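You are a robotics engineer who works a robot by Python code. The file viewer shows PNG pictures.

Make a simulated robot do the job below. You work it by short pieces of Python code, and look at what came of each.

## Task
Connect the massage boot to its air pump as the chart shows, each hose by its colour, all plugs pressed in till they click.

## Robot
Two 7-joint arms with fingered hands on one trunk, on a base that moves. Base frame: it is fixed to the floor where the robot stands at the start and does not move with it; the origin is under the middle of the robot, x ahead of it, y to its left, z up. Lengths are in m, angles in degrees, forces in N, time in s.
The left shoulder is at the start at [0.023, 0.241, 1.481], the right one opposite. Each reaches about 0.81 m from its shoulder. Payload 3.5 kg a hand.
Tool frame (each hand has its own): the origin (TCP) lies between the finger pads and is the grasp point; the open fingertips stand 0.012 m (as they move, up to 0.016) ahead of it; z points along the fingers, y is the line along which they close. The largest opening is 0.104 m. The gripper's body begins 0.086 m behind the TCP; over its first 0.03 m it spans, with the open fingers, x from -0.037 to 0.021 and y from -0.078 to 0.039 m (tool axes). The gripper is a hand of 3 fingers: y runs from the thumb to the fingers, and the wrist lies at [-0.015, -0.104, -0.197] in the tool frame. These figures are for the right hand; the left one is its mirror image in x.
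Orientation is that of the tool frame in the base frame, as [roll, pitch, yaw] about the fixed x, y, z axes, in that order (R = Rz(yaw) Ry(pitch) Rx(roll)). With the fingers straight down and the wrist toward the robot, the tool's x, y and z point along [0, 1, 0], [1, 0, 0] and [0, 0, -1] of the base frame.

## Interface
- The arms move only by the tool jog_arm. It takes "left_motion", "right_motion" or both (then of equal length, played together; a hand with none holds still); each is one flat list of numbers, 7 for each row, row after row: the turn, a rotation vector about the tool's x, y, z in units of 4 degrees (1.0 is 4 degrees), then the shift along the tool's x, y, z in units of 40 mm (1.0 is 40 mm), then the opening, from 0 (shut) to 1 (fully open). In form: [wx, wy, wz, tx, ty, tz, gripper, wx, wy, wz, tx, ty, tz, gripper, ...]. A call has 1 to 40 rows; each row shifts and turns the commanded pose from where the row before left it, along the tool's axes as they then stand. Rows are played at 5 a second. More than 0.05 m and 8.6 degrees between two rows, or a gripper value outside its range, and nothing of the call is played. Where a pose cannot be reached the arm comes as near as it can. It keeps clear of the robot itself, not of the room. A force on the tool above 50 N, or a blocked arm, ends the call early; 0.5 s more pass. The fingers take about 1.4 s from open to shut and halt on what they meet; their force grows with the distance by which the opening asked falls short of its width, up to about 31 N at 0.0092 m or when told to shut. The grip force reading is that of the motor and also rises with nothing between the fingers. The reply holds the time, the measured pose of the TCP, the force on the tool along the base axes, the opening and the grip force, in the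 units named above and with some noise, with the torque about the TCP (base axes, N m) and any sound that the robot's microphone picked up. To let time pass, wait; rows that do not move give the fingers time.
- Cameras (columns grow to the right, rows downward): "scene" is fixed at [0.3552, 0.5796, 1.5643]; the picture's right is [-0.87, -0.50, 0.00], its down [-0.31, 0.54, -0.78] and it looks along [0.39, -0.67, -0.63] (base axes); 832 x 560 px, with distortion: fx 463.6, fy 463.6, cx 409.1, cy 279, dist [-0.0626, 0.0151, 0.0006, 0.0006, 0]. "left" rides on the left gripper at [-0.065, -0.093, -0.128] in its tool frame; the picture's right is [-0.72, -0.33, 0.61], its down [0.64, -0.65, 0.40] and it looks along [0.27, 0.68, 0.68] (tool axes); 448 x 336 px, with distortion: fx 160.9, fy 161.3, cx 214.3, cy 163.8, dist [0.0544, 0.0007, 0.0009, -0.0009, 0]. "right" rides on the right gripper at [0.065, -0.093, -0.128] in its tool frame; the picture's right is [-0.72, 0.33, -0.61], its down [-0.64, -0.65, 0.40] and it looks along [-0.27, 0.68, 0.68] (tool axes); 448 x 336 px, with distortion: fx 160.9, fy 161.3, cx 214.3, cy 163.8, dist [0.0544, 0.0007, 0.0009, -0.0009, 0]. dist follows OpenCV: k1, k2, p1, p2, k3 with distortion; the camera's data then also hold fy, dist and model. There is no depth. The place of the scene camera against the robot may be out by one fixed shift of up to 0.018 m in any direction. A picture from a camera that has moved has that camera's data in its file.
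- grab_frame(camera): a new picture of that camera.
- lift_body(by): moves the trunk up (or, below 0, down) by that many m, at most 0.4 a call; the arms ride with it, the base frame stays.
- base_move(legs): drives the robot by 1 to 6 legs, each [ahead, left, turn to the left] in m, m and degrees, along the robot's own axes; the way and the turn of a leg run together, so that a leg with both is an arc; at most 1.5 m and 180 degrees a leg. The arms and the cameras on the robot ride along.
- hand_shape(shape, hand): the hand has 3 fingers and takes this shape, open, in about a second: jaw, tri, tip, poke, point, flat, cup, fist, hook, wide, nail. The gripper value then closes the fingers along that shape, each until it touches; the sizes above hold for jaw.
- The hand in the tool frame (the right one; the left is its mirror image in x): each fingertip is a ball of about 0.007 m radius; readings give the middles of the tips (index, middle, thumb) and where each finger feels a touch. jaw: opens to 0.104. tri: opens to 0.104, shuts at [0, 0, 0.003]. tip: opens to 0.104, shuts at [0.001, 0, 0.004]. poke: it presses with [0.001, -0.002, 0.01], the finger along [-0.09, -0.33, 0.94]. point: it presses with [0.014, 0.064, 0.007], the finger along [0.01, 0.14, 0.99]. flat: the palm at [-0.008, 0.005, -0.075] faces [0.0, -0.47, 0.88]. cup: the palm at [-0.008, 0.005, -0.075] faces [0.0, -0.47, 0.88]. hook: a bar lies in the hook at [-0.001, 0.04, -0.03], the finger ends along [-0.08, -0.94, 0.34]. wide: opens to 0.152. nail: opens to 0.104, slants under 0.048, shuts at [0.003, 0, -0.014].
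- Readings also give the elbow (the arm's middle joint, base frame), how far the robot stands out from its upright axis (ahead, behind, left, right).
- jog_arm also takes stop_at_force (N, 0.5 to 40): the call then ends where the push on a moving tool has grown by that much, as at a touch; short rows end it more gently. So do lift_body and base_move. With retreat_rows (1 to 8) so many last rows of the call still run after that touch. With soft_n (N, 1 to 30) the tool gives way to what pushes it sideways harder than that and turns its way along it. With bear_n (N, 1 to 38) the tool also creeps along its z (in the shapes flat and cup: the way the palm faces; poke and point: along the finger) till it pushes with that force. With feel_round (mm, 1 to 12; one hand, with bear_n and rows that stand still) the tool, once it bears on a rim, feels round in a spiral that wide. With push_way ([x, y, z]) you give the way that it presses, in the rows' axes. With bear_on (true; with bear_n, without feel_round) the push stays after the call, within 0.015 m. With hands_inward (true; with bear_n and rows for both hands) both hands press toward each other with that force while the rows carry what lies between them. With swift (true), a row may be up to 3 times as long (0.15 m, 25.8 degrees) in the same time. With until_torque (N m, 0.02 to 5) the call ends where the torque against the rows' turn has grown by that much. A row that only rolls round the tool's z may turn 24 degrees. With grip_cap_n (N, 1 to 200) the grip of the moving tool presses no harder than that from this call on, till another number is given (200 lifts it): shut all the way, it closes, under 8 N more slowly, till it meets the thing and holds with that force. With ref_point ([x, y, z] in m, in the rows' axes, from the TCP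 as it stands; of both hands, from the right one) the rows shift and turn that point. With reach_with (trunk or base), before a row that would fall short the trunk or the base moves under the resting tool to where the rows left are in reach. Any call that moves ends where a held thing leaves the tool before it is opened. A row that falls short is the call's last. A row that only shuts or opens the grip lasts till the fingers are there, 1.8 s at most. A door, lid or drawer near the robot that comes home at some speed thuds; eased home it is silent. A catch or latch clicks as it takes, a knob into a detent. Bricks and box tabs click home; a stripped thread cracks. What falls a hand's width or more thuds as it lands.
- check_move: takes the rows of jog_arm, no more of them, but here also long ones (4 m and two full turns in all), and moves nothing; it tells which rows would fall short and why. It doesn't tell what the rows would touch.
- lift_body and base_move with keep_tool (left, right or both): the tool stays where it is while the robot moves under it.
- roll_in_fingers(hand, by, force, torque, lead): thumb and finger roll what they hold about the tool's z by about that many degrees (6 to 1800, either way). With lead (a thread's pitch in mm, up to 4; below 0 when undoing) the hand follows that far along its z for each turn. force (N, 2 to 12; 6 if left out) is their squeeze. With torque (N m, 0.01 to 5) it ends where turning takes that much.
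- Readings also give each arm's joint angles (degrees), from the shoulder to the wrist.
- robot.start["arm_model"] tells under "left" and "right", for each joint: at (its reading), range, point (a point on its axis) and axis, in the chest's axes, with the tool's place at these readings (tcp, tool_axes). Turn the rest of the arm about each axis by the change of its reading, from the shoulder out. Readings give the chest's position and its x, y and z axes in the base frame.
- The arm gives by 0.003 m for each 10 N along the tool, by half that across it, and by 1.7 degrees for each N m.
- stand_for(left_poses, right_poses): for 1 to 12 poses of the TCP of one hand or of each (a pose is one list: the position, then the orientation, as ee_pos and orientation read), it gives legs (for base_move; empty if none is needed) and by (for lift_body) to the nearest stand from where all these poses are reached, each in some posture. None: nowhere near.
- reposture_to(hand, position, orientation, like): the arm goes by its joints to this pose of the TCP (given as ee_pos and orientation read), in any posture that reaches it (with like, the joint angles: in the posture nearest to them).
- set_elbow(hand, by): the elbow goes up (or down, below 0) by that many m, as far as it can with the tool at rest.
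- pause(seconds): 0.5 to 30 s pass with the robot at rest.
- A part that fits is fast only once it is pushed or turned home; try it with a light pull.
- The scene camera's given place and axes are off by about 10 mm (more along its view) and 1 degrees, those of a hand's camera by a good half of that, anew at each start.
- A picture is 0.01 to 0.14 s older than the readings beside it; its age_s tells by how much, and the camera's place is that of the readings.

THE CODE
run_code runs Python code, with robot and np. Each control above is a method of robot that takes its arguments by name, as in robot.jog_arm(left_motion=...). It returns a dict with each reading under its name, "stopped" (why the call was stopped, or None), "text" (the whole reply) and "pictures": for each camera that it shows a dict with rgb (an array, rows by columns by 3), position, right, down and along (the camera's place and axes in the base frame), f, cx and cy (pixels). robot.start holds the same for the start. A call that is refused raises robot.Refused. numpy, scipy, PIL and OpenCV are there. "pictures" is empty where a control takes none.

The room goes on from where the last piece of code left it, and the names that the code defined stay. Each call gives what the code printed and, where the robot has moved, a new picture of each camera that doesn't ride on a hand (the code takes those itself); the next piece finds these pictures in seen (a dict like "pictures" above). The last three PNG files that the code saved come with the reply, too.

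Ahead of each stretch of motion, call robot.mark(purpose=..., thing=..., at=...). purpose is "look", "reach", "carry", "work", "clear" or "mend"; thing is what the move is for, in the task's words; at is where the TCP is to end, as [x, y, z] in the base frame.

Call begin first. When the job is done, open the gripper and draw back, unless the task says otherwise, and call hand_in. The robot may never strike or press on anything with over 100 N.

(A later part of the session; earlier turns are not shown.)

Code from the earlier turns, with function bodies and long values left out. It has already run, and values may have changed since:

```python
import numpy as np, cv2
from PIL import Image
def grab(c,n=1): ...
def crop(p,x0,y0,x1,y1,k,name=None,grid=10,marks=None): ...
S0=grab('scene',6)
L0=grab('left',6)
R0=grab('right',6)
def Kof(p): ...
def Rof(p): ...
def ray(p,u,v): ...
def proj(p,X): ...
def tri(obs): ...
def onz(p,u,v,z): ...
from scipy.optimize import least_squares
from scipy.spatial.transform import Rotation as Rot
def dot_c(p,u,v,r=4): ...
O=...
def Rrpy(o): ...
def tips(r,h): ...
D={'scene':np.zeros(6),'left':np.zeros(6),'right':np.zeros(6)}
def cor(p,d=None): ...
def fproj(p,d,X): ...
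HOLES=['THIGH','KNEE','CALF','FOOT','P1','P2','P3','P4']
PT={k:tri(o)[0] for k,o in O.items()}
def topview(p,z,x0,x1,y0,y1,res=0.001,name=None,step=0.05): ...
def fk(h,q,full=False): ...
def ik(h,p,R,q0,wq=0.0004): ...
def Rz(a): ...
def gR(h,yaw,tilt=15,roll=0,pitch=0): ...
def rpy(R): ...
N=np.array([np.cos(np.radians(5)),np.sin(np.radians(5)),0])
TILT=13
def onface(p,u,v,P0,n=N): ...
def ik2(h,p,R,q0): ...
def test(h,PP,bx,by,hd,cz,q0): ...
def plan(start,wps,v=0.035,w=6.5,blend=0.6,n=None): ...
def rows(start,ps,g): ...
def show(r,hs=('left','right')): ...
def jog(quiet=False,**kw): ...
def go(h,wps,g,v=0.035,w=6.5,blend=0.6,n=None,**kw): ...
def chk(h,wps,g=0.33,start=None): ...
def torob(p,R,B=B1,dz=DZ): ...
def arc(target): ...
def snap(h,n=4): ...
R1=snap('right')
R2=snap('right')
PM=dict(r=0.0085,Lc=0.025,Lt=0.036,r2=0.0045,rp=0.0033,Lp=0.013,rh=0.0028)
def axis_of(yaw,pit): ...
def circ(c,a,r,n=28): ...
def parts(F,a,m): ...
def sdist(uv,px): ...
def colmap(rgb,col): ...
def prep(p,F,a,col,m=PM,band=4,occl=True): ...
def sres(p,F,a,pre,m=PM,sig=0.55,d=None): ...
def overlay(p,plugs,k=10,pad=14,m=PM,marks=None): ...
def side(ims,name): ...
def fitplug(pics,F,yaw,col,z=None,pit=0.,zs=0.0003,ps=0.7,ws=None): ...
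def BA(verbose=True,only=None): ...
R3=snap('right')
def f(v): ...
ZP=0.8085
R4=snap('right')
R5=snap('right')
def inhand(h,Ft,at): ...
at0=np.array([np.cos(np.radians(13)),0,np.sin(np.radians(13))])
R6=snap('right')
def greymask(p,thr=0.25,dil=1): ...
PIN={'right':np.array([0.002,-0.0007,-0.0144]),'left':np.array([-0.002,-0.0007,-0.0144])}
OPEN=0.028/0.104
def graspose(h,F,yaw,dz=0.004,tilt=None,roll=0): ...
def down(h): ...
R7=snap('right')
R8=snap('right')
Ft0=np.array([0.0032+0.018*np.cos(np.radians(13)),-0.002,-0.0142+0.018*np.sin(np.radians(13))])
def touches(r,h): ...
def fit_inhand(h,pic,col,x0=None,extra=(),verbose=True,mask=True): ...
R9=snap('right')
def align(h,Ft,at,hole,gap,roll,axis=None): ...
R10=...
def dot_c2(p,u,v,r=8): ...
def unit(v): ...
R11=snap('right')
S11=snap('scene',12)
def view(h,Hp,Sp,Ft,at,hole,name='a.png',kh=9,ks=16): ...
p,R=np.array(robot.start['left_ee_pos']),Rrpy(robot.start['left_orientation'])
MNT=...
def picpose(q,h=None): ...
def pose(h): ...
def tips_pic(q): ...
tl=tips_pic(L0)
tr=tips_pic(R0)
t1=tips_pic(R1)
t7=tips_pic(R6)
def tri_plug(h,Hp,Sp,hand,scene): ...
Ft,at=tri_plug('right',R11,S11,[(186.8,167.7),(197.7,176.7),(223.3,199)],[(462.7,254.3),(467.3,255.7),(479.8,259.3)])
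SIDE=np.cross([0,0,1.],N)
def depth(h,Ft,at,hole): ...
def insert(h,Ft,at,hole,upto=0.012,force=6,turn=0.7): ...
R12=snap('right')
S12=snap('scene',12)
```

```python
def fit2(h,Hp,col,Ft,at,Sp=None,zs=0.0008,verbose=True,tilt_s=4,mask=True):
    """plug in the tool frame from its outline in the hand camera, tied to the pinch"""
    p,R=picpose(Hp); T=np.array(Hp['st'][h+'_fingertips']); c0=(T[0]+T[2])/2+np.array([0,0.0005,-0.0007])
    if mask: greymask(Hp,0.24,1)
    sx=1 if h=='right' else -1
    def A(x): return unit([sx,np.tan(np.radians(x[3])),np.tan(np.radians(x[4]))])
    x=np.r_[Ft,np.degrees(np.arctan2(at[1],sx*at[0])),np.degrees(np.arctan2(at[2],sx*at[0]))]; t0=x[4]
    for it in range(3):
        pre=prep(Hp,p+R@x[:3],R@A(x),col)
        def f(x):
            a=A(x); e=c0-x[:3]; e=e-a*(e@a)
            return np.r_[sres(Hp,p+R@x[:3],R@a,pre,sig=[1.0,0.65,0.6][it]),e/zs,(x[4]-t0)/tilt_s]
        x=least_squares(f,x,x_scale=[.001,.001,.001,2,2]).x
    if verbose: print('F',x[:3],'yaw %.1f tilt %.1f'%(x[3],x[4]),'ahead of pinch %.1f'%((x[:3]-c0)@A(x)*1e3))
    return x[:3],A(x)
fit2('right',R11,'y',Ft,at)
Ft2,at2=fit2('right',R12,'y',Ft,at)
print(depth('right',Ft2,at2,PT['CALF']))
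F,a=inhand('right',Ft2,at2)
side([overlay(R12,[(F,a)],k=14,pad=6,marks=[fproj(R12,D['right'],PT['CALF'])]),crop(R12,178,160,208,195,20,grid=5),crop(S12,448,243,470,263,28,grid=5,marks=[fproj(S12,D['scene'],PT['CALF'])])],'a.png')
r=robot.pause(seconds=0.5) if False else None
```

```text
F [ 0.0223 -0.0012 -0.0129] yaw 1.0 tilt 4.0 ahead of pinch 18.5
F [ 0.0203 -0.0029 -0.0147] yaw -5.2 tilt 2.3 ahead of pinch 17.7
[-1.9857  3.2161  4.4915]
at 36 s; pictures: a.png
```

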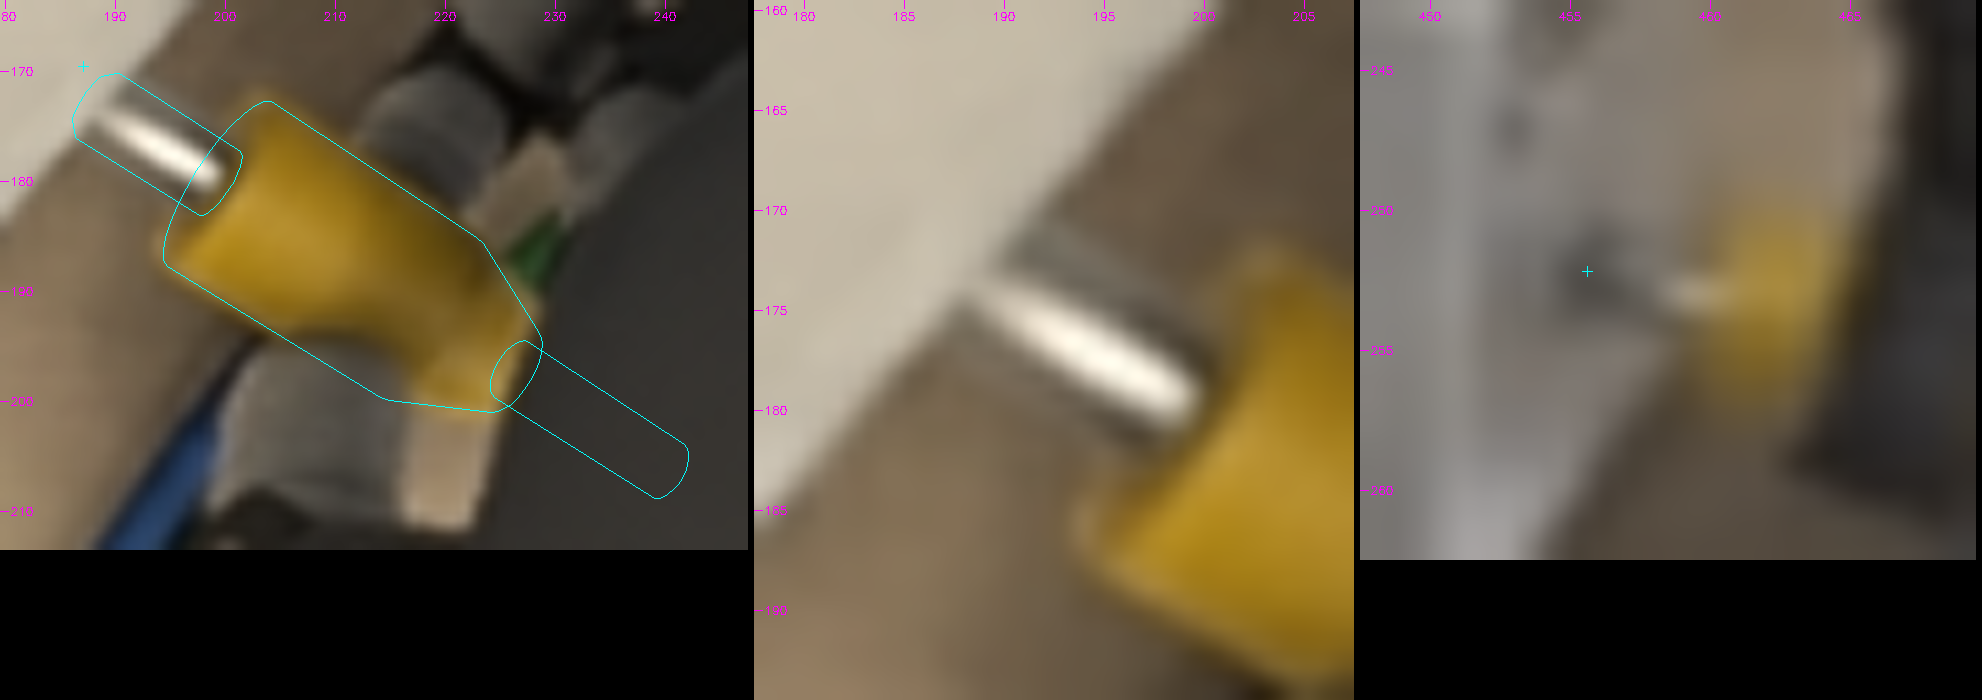

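```python
robot.mark(purpose='mend',thing='yellow hose plug into the boot CALF socket',at=[0.703,-0.328,0.826])
p,R=pose('right')
r=go('right',[(p-0.004*N,R),(p-0.0065*N-0.001*SIDE,R)],0.0,v=0.004,blend=0.2)
R13=snap('right'); S13=snap('scene',16)
view('right',R13,S13,Ft,at,PT['CALF'])
side([crop(R13,175,155,235,210,14,grid=5),crop(S13,448,240,488,268,22,grid=5,marks=[fproj(S13,D['scene'],PT['CALF'])])],'b.png')
```

```text
t 37.0 stopped None
right [0.7031, -0.329, 0.8259] [-159.2, -6.9, 10.5] F [-0.3, 1.1, -0.4] T [-0.01, 0.01, 0.04] w 0.0 13.9 q [-49.5, 40.2, 28.8, 100.2, 33.5, -64.2, 112.9] tips [[0.0044, 0.0011, -0.0163], [-0.0087, -0.0019, -0.0605], [0.0042, -0.0089, -0.0176]]
  > right joints allow a turn about the tool's z of: [120.0, -150.0]
right tip,front,tail,hole [[186.8, 167.7], [197.5, 177.1], [222.3, 199.0], [184.0, 166.1]]
scene tip,front,tail,hole [[456.8, 252.3], [461.9, 253.7], [474.3, 257.2], [455.6, 252.2]]
tip - hole: along -3.1 left -0.6 up 0.3 mm; axis yaw 5.6 pitch 0.3
at 37 s; pictures: scene, a.png, b.png
```

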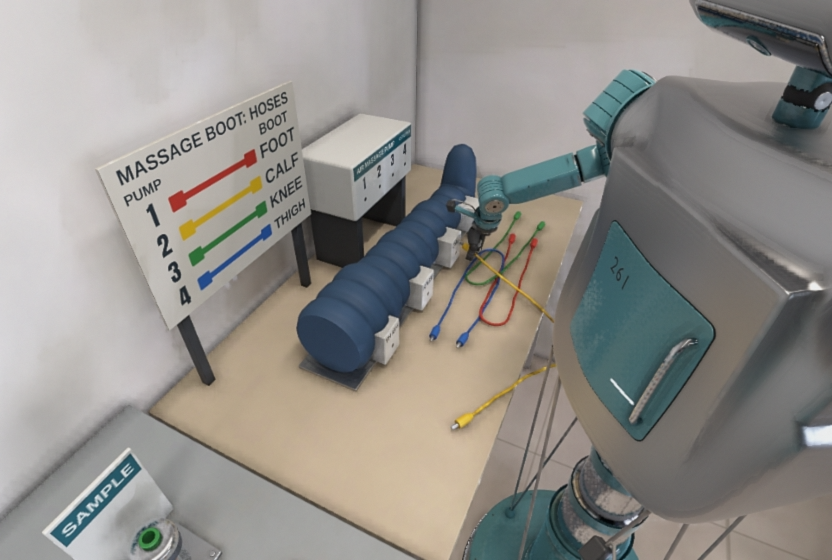

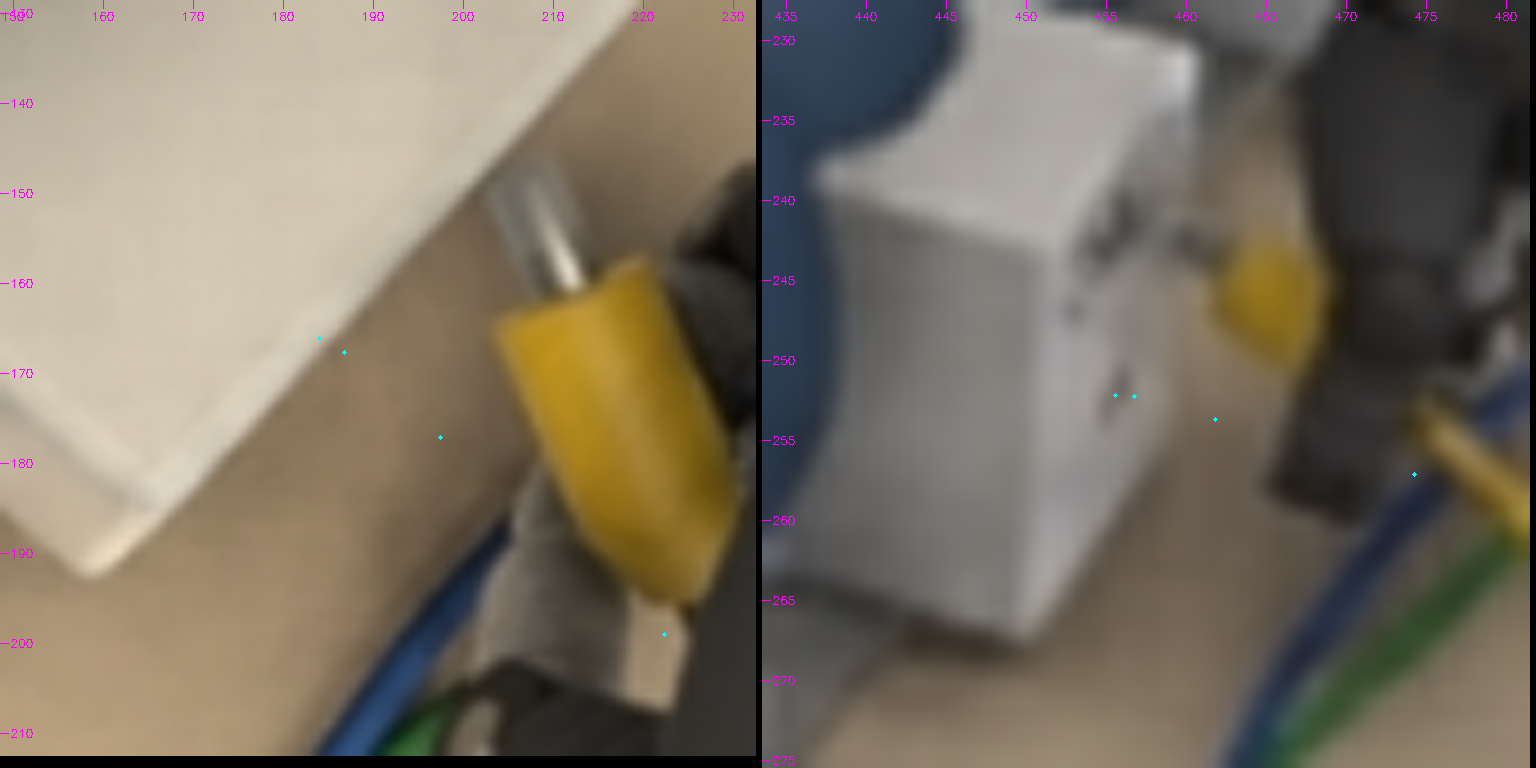

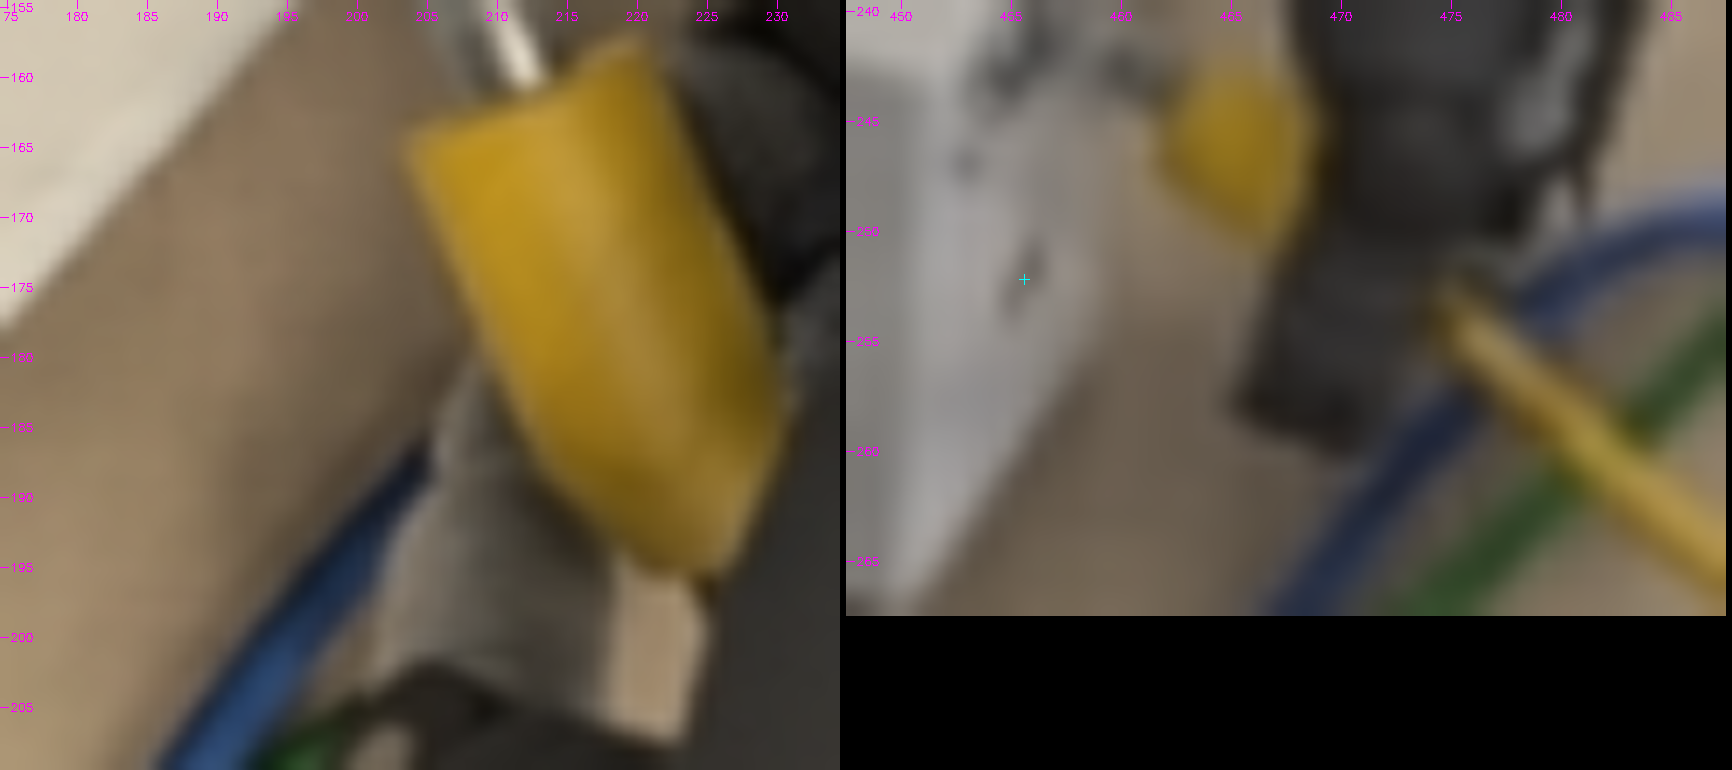

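```python
Image.fromarray(R13['rgb'].astype(np.uint8)).resize((1344,1008),Image.LANCZOS).save('b.png')
topview(S13,0.806,0.3,0.8,-0.75,0.35,res=0.0008,name='a.png')
L13=snap('left'); Image.fromarray(L13['rgb'].astype(np.uint8)).resize((896,672),Image.LANCZOS).save('c.png')
p,R=picpose(R13)
for a,b in [((206.3,148),(458.5,241.8)),((212.5,162),(463,244.7)),((223.3,195),(474.3,253))]:
    X,e=tri([(cor(S13),b),(cor(R13),a)]); print(X,R.T@(X-p),e)
```

```text
[ 0.7424 -0.3452  0.8634] [ 0.039   0.0109 -0.0382] [array([ 0.9, -0.2]), array([-2.5, -0.5])]
[ 0.7285 -0.3418  0.8612] [ 0.0258  0.0056 -0.0356] [array([ 0.6, -0.2]), array([-1.6, -0.2])]
[ 0.6951 -0.3336  0.851 ] [-0.0066 -0.0053 -0.0247] [array([-0.6,  0.3]), array([1.8, 0.1])]
at 37 s; pictures: b.png, a.png, c.png
```

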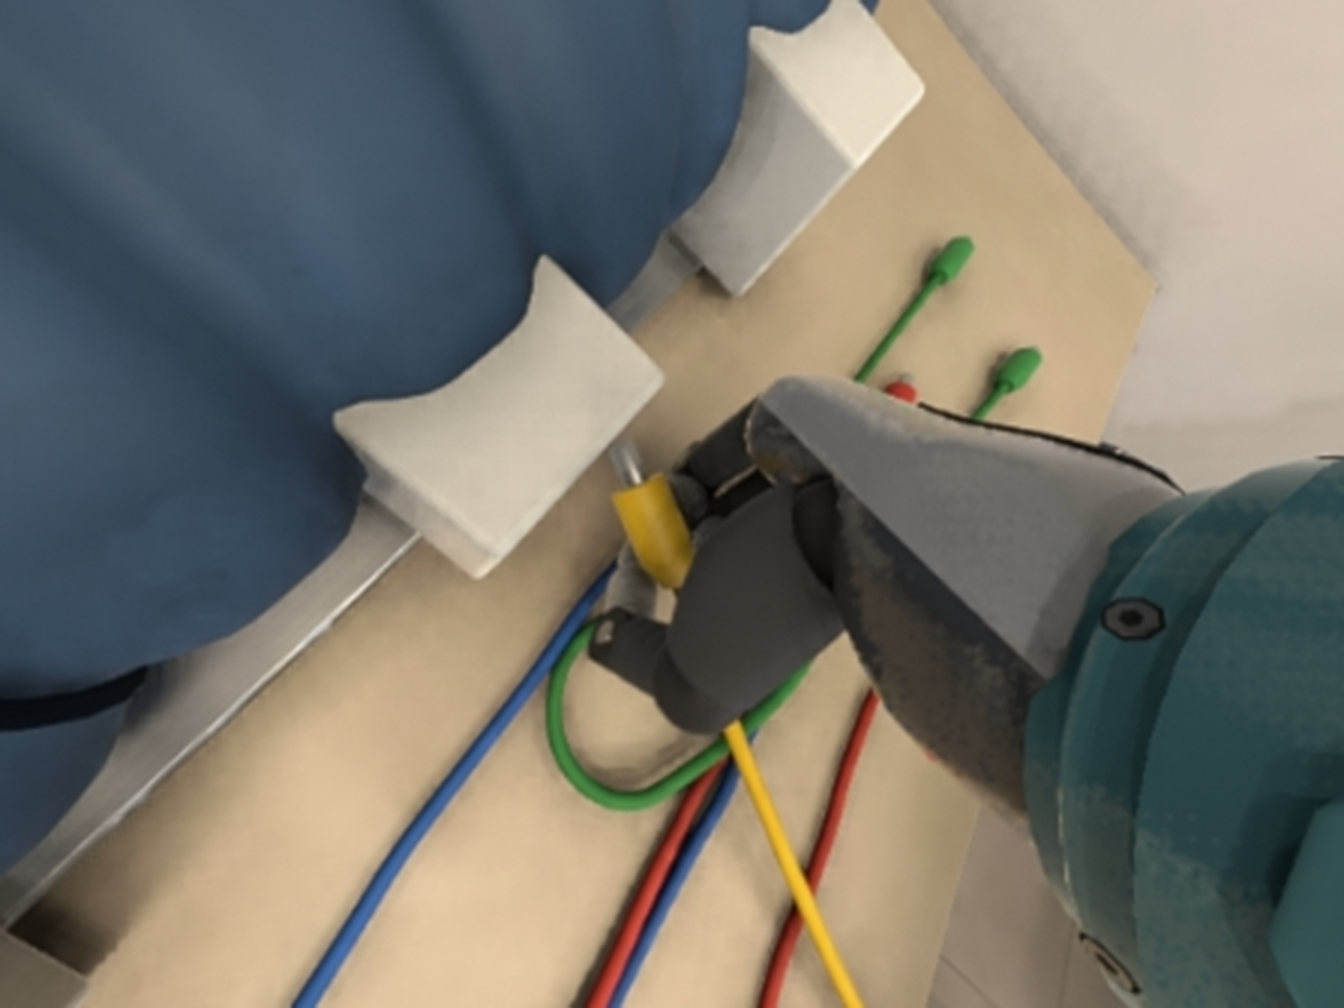

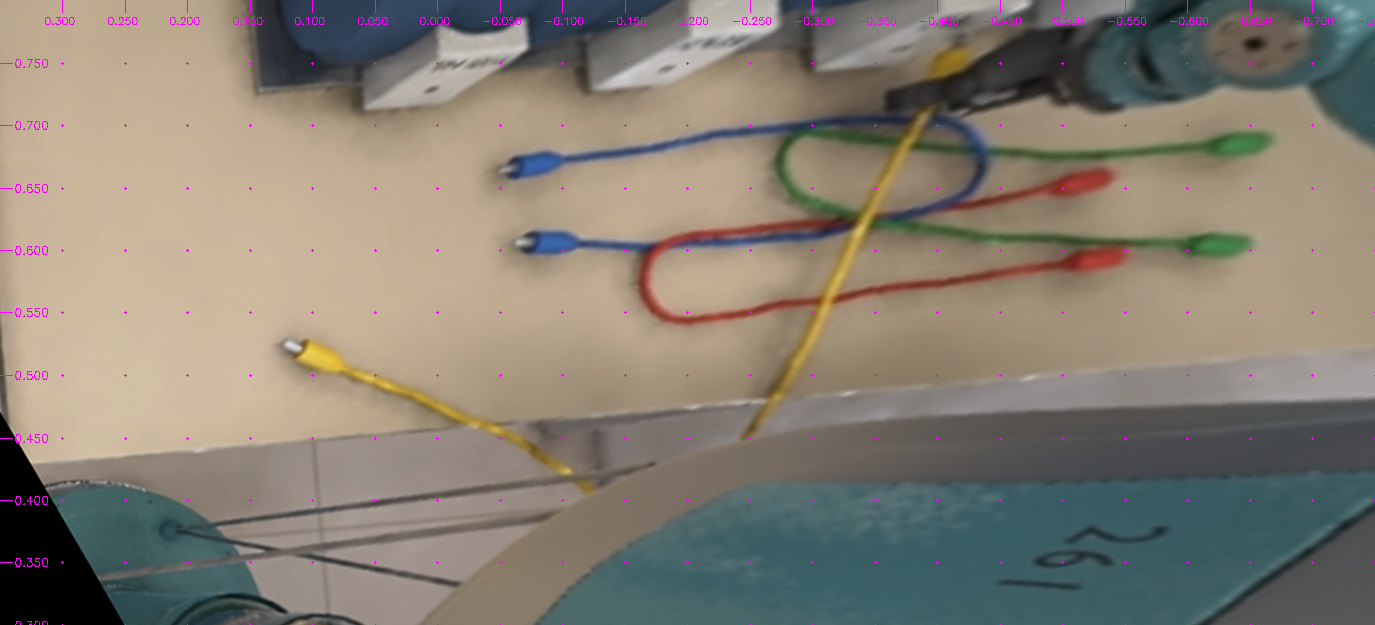

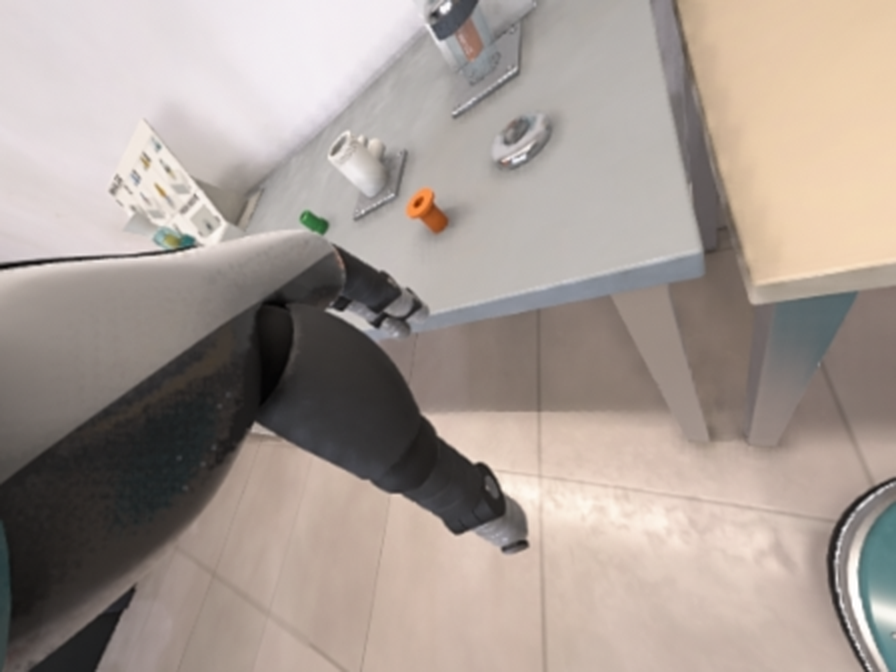

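```python
R=gR('right',0,TILT,0); c=np.array([0.650,-0.218,0.8135]); T=(c-R@PIN['right'],R); print(T[0])
p,R0_=pose('right')
wps=[(p+[-0.02,0.012,0.0],R0_),([0.658,-0.255,0.824],gR('right',2,TILT,4)),(T[0]+[0,-0.003,0.016],R),(T[0]+[0,0,0.006],R)]
s=pose('right'); ps=plan(s,wps,v=0.012,w=3,blend=0.8); print(len(ps))
print(robot.check_move(right_motion=rows(s,ps,0))['text'])
robot.mark(purpose='mend',thing='yellow hose plug',at=[float(v) for v in T[0]])
r=jog(right_motion=rows(s,ps,0),grip_cap_n=12)
R14=snap('right'); S14=snap('scene',8)
crop(R14,140,110,300,260,6,'b.png')
crop(S14,430,230,560,450,5,'a.png');
```

```text
[ 0.6513 -0.2187  0.799 ]
15
every row is in reach
right fingertips at the last pose, as now bent (base frame): [[0.653, -0.219, 0.821], [0.629, -0.216, 0.86], [0.65, -0.209, 0.821]]
t 40.8 stopped None
right [0.6515, -0.2178, 0.8048] [-179.9, -12.7, 0.1] F [0.2, -0.8, -0.4] T [0.0, 0.04, -0.03] w 0.0 5.3 q [-28.7, 24.4, 1.3, 109.6, -11.1, -97.7, 142.8] tips [[0.0053, 0.0005, -0.0137], [-0.0087, -0.0031, -0.0583], [0.0039, -0.0093, -0.0154]]
  > right joints allow a turn about the tool's z of: [70.0, -190.0]
at 41 s; pictures: scene, b.png, a.png
```

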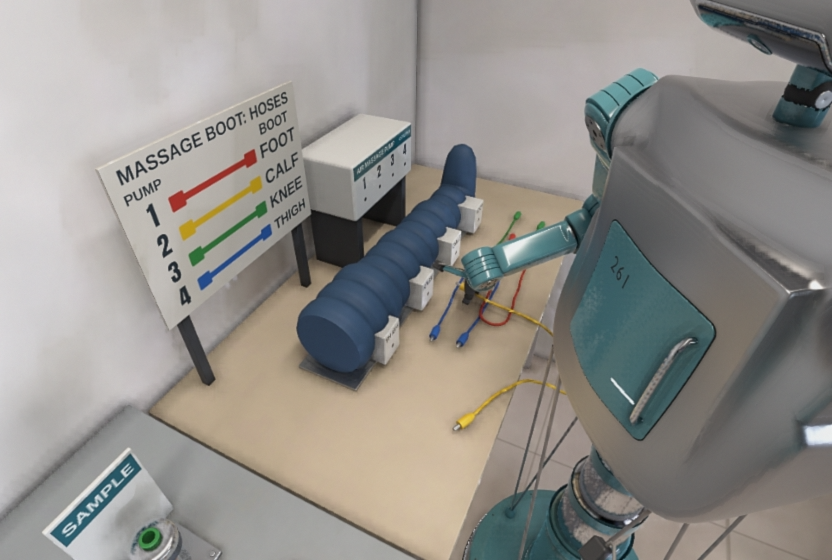

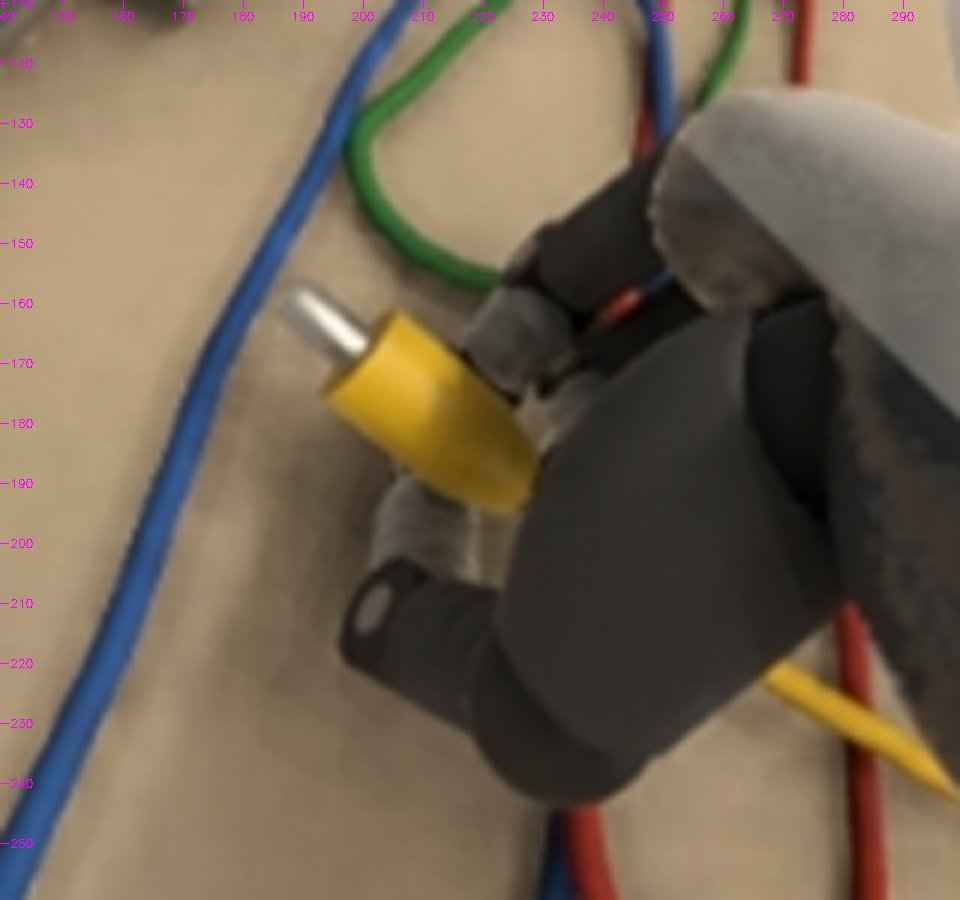

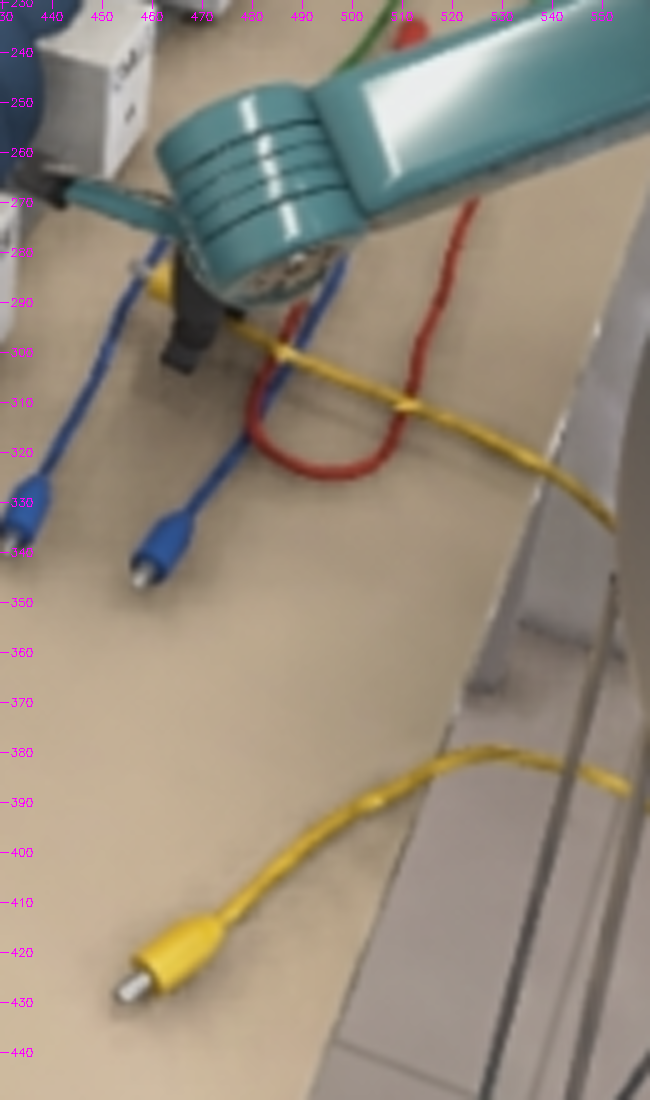

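```python
s=pose('right'); p,R=s
ps=[(np.r_[p[:2],z],R) for z in (0.801,0.797,0.7947,0.7947,0.7947,0.7947,0.7947)]
r=jog(right_motion=rows(s,ps,[0,0,0.04,0.10,0.17,0.23,OPEN])+[0,0,0,0,0,0,OPEN])
R15=snap('right'); S15=snap('scene',8)
greymask(R15,0.24,1)
p,R=picpose(R15); F=p+R@Ft0; x=fitplug([R15],np.r_[F[:2],ZP],0,'y',z=ZP); print(x, 'in tool',R.T@(x[:3]-p), 'tips',tips_pic(R15))
side([overlay(R15,[(x[:3],axis_of(*x[3:]))],k=10,pad=25),crop(S15,440,270,520,330,10)],'a.png')
```

```text
t 43.3 stopped None
right [0.6511, -0.218, 0.7934] [-179.9, -12.7, 0.1] F [-0.8, -0.3, 1.3] T [0.0, -0.02, -0.03] w 0.0284 0.0 q [-28.0, 23.9, 0.7, 107.1, -11.6, -95.9, 143.2] tips [[0.002, 0.0225, -0.0143], [-0.0091, -0.0037, -0.0475], [0.0015, -0.0207, -0.0152]]
  > left_mean force: [0.1, -0.02, -0.04]
  > right_mean force: [-0.01, 0.02, 0.15]
  > right joints allow a turn about the tool's z of: [80.0, -190.0]
[ 0.6762 -0.2219  0.8086  2.4004 -0.0842] in tool [ 0.0276  0.0035 -0.0097] tips [[ 0.6502 -0.2409  0.8074]
 [ 0.6321 -0.2148  0.8374]
 [ 0.6495 -0.1977  0.8083]]
at 44 s; pictures: scene, a.png
```

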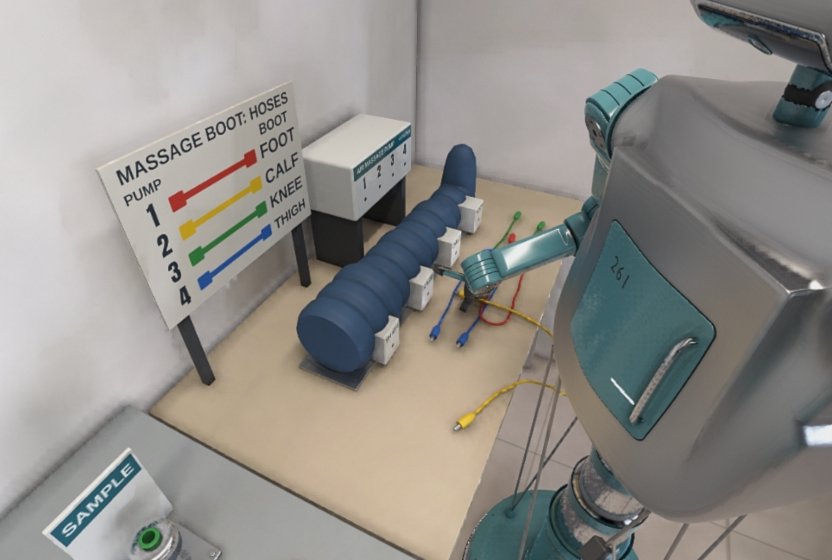

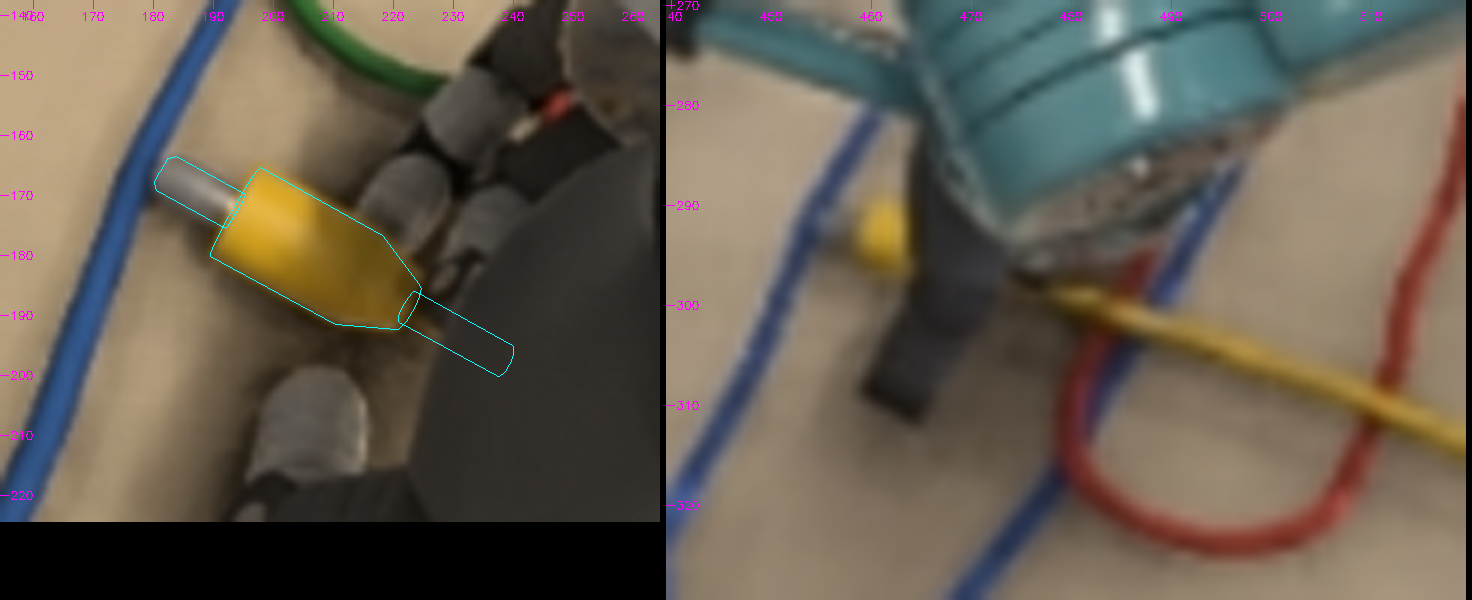

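```python
BACK=0.0165
g=graspose('right',x[:3],x[3],dz=0.0003); print(g[0])
robot.mark(purpose='mend',thing='yellow hose plug',at=[float(v) for v in g[0]])
s=pose('right'); ps=plan(s,[g],v=0.005)
r=jog(right_motion=rows(s,ps,OPEN)+[0,0,0,0,0,0,0.0]*5,grip_cap_n=12)
R16=snap('right'); print(tips_pic(R16))
Ft,at=fit2('right',R16,'y',np.array([0.0195,-0.002,-0.0105]),at0,tilt_s=1)
side([overlay(R16,[inhand('right',Ft,at)],k=12,pad=15)],'a.png')
```

```text
[ 0.661  -0.2233  0.7943]
t 46.9 stopped None
right [0.6605, -0.223, 0.7962] [-179.9, -12.8, 2.0] F [-0.6, 0.5, 0.8] T [-0.03, -0.02, -0.02] w 0.0126 11.8 q [-28.4, 26.1, 0.8, 106.9, -10.1, -94.5, 142.5] tips [[0.0037, 0.0129, -0.014], [-0.0087, -0.003, -0.0566], [0.0027, -0.0141, -0.0151]]
  > left_mean force: [0.11, -0.1, -0.05]
  > right_mean force: [-0.26, -0.03, 0.4]
  > right_touch: [[0.0036, 0.0085, -0.0141], -, [0.0026, -0.0089, -0.0152]]
  > right joints allow a turn about the tool's z of: [90.0, -190.0]
[[ 0.6606 -0.2367  0.8102]
 [ 0.6384 -0.2216  0.849 ]
 [ 0.6584 -0.2098  0.8111]]
F [ 0.0193 -0.002  -0.0109] yaw -3.6 tilt 13.0 ahead of pinch 16.8
at 47 s; pictures: scene, a.png
```

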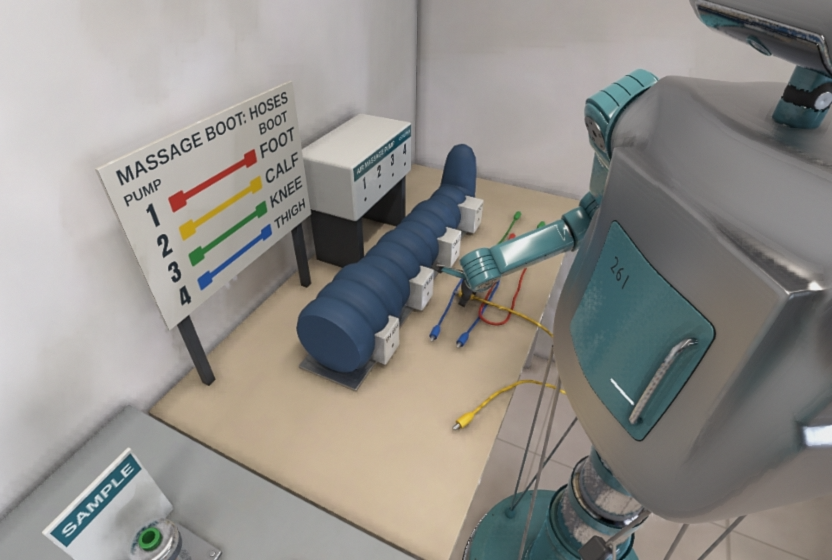

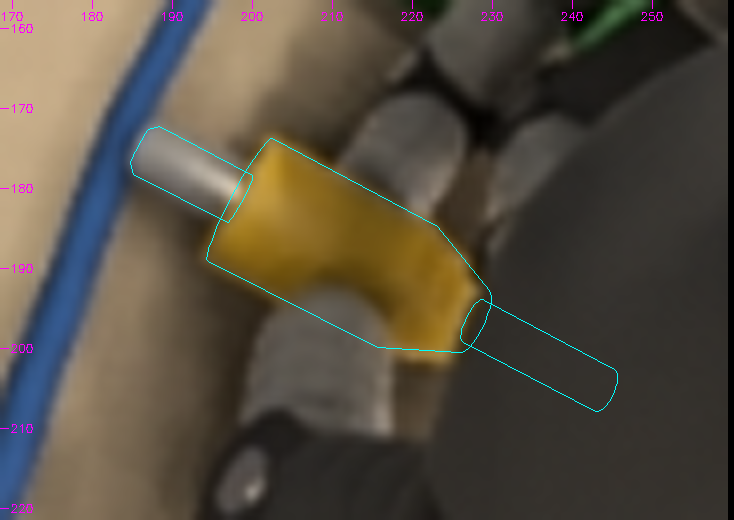

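```python
T=align('right',Ft,at,PT['CALF'],0.020,20); print(T[0],rpy(T[1]))
p,R=pose('right')
wps=[(p+[0,0,0.018],R),([0.668,-0.29,0.828],gR('right',5,TILT,14)),(T[0]-0.01*N,T[1]),T]
s=pose('right'); ps=plan(s,wps,v=0.014,w=4,blend=0.8); print(len(ps))
robot.mark(purpose='carry',thing='yellow hose plug to the boot CALF socket',at=[float(v) for v in T[0]])
r=jog(right_motion=rows(s,ps,0)+[0,0,0,0,0,0,0.0])
R17=snap('right'); S17=snap('scene',16); print(picpose(R17)[0])
view('right',R17,S17,Ft,at,PT['CALF'])
side([crop(R17,165,145,235,210,12,grid=5),crop(S17,450,240,495,272,20,grid=5)],'b.png')
```

```text
[ 0.6918 -0.3269  0.8264] [-159.6511  -10.9881   -2.8067]
12
t 49.6 stopped None
right [0.6954, -0.327, 0.8264] [-159.9, -11.2, -2.3] F [-0.6, -0.2, 0.4] T [-0.01, 0.03, -0.05] w 0.0125 12.2 q [-49.0, 35.0, 29.0, 104.5, 26.3, -67.7, 127.0] tips [[0.0037, 0.0129, -0.014], [-0.0085, -0.0013, -0.0582], [0.0033, -0.0149, -0.0152]]
  > right_touch: [[0.0023, 0.0093, -0.0144], -, [0.0031, -0.0096, -0.015]]
  > right joints allow a turn about the tool's z of: [110.0, -360.0]
[ 0.6947 -0.326   0.828 ]
right tip,front,tail,hole [[185.8, 174.7], [198.4, 181.3], [227.6, 196.6], [170.5, 165.9]]
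scene tip,front,tail,hole [[461.6, 253.6], [466.7, 255.0], [479.3, 258.5], [455.6, 252.2]]
tip - hole: along -17.0 left 1.1 up 1.7 mm; axis yaw 5.5 pitch 0.3
at 50 s; pictures: scene, a.png, b.png
```

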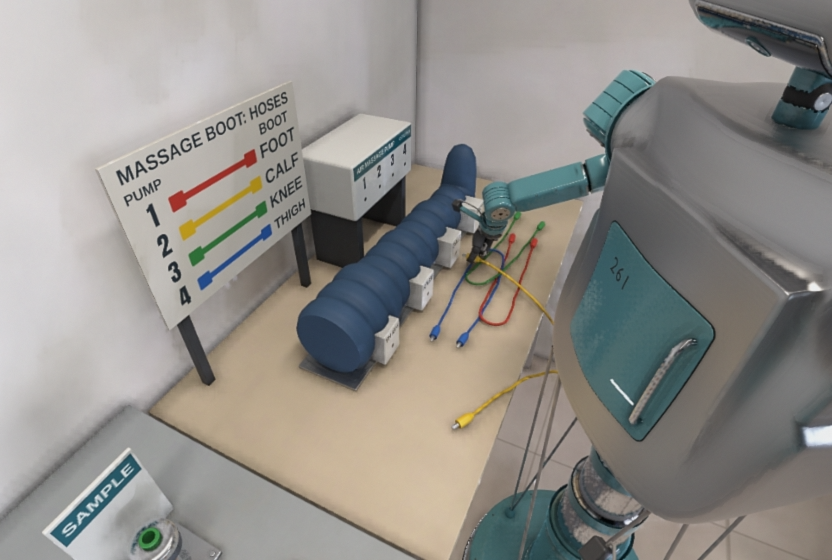

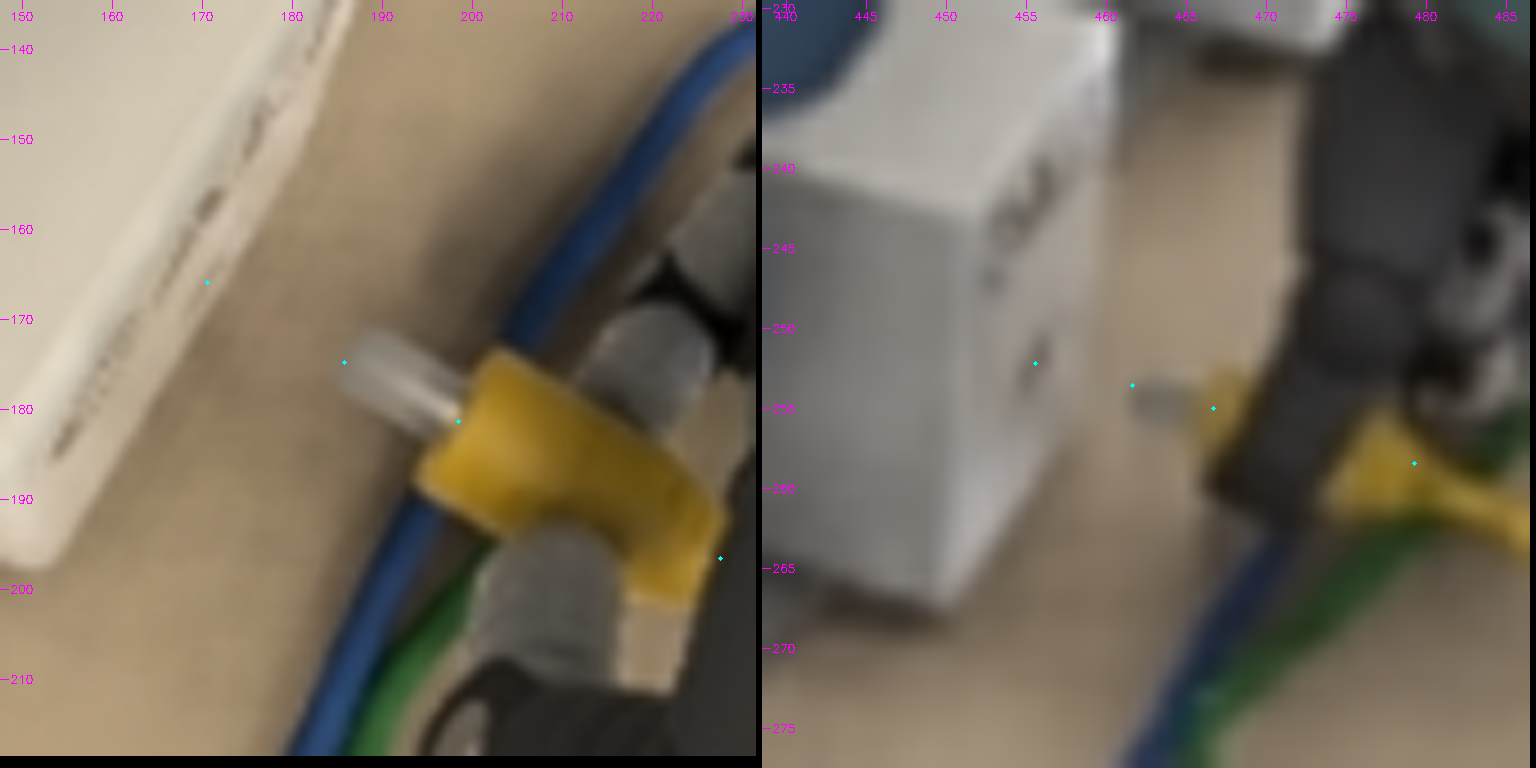

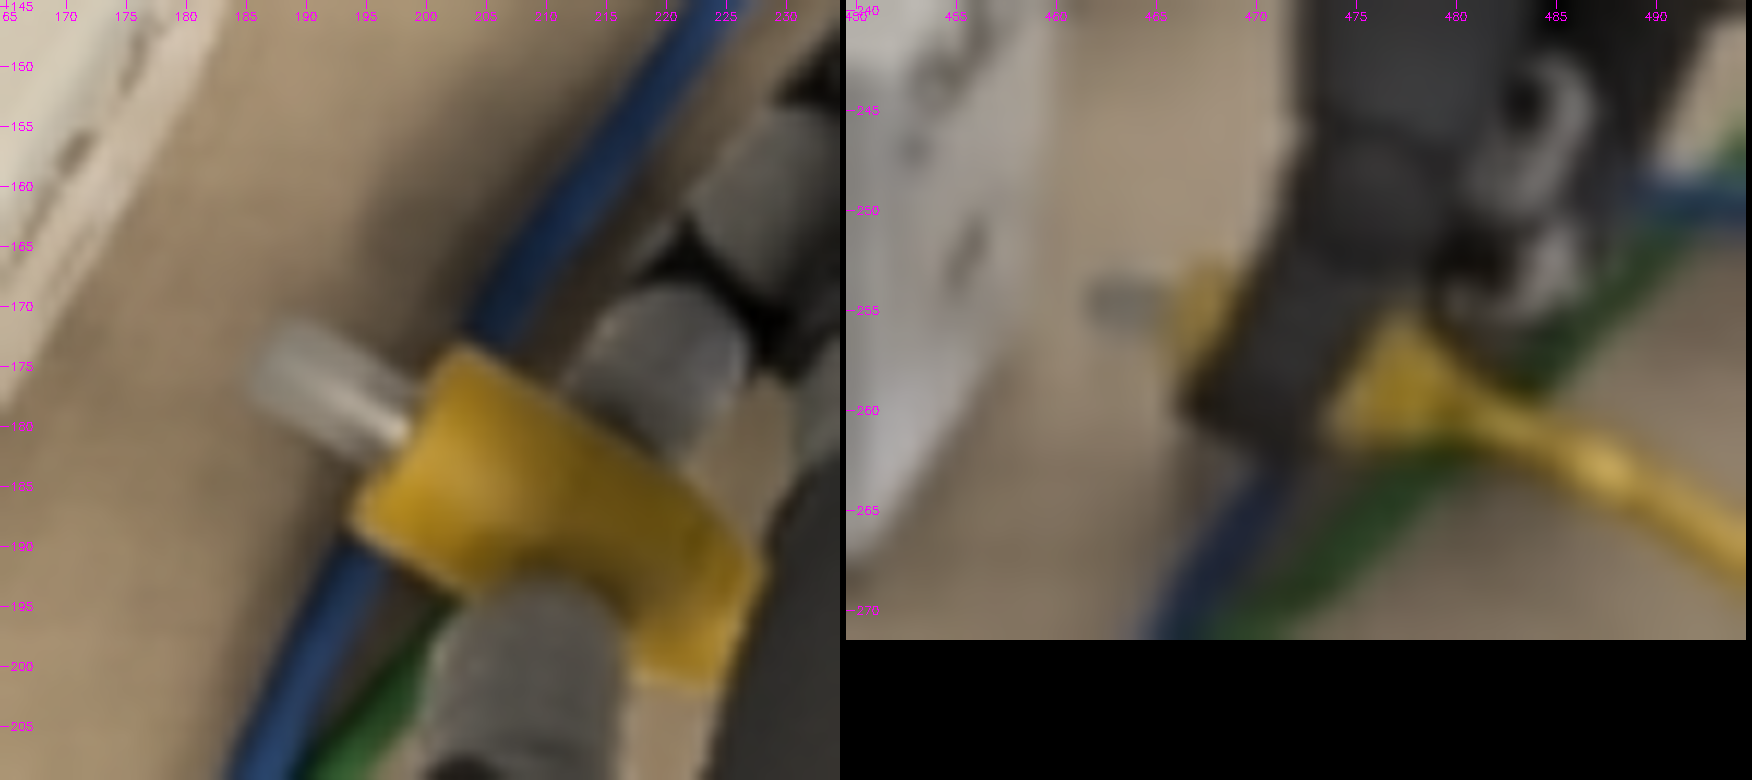

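```python
def enh(p,x0,y0,x1,y1,k,marks=None):
    q=dict(p); w=p['rgb'][y0:y1,x0:x1]; lo,hi=np.percentile(w,[3,99.5]); q['rgb']=(p['rgb']-lo)/(hi-lo)*255
    return crop(q,x0,y0,x1,y1,k,grid=5,marks=marks)
R17=snap('right',12)
side([enh(R17,160,153,180,178,28),enh(S17,452,247,472,261,40)],'a.png')
def rdpose(r,h): return np.array(r[h+'_ee_pos'],float),Rrpy(r[h+'_orientation'])
def atpose(Hp,p,R):
    h=Hp['cam']; t,M=MNT[h]; q={k:v for k,v in Hp.items() if k!='_R'}; q['position']=p+R@t; q['right'],q['down'],q['along']=(R@M).T; return q
for nm,q,uv in [('R10',R10,O['CALF'][3][1]),('R11',R11,(172.9,153.8)),('R17',R17,(171.3,165))]:
    print(nm,'seen',uv,'pic pose',fproj(q,D['right'],PT['CALF']),'reading',fproj(atpose(q,*rdpose(q['st'],'right')),D['right'],PT['CALF']))
```

```text
R10 seen (131.0456071737362, 139.51868997056818) pic pose [130.7795 140.0531] reading [130.3628 138.3545]
R11 seen (172.9, 153.8) pic pose [172.805  153.4116] reading [172.9851 154.3591]
R17 seen (171.3, 165) pic pose [170.5044 165.8865] reading [170.569 166.768]
at 50 s; pictures: a.png
```

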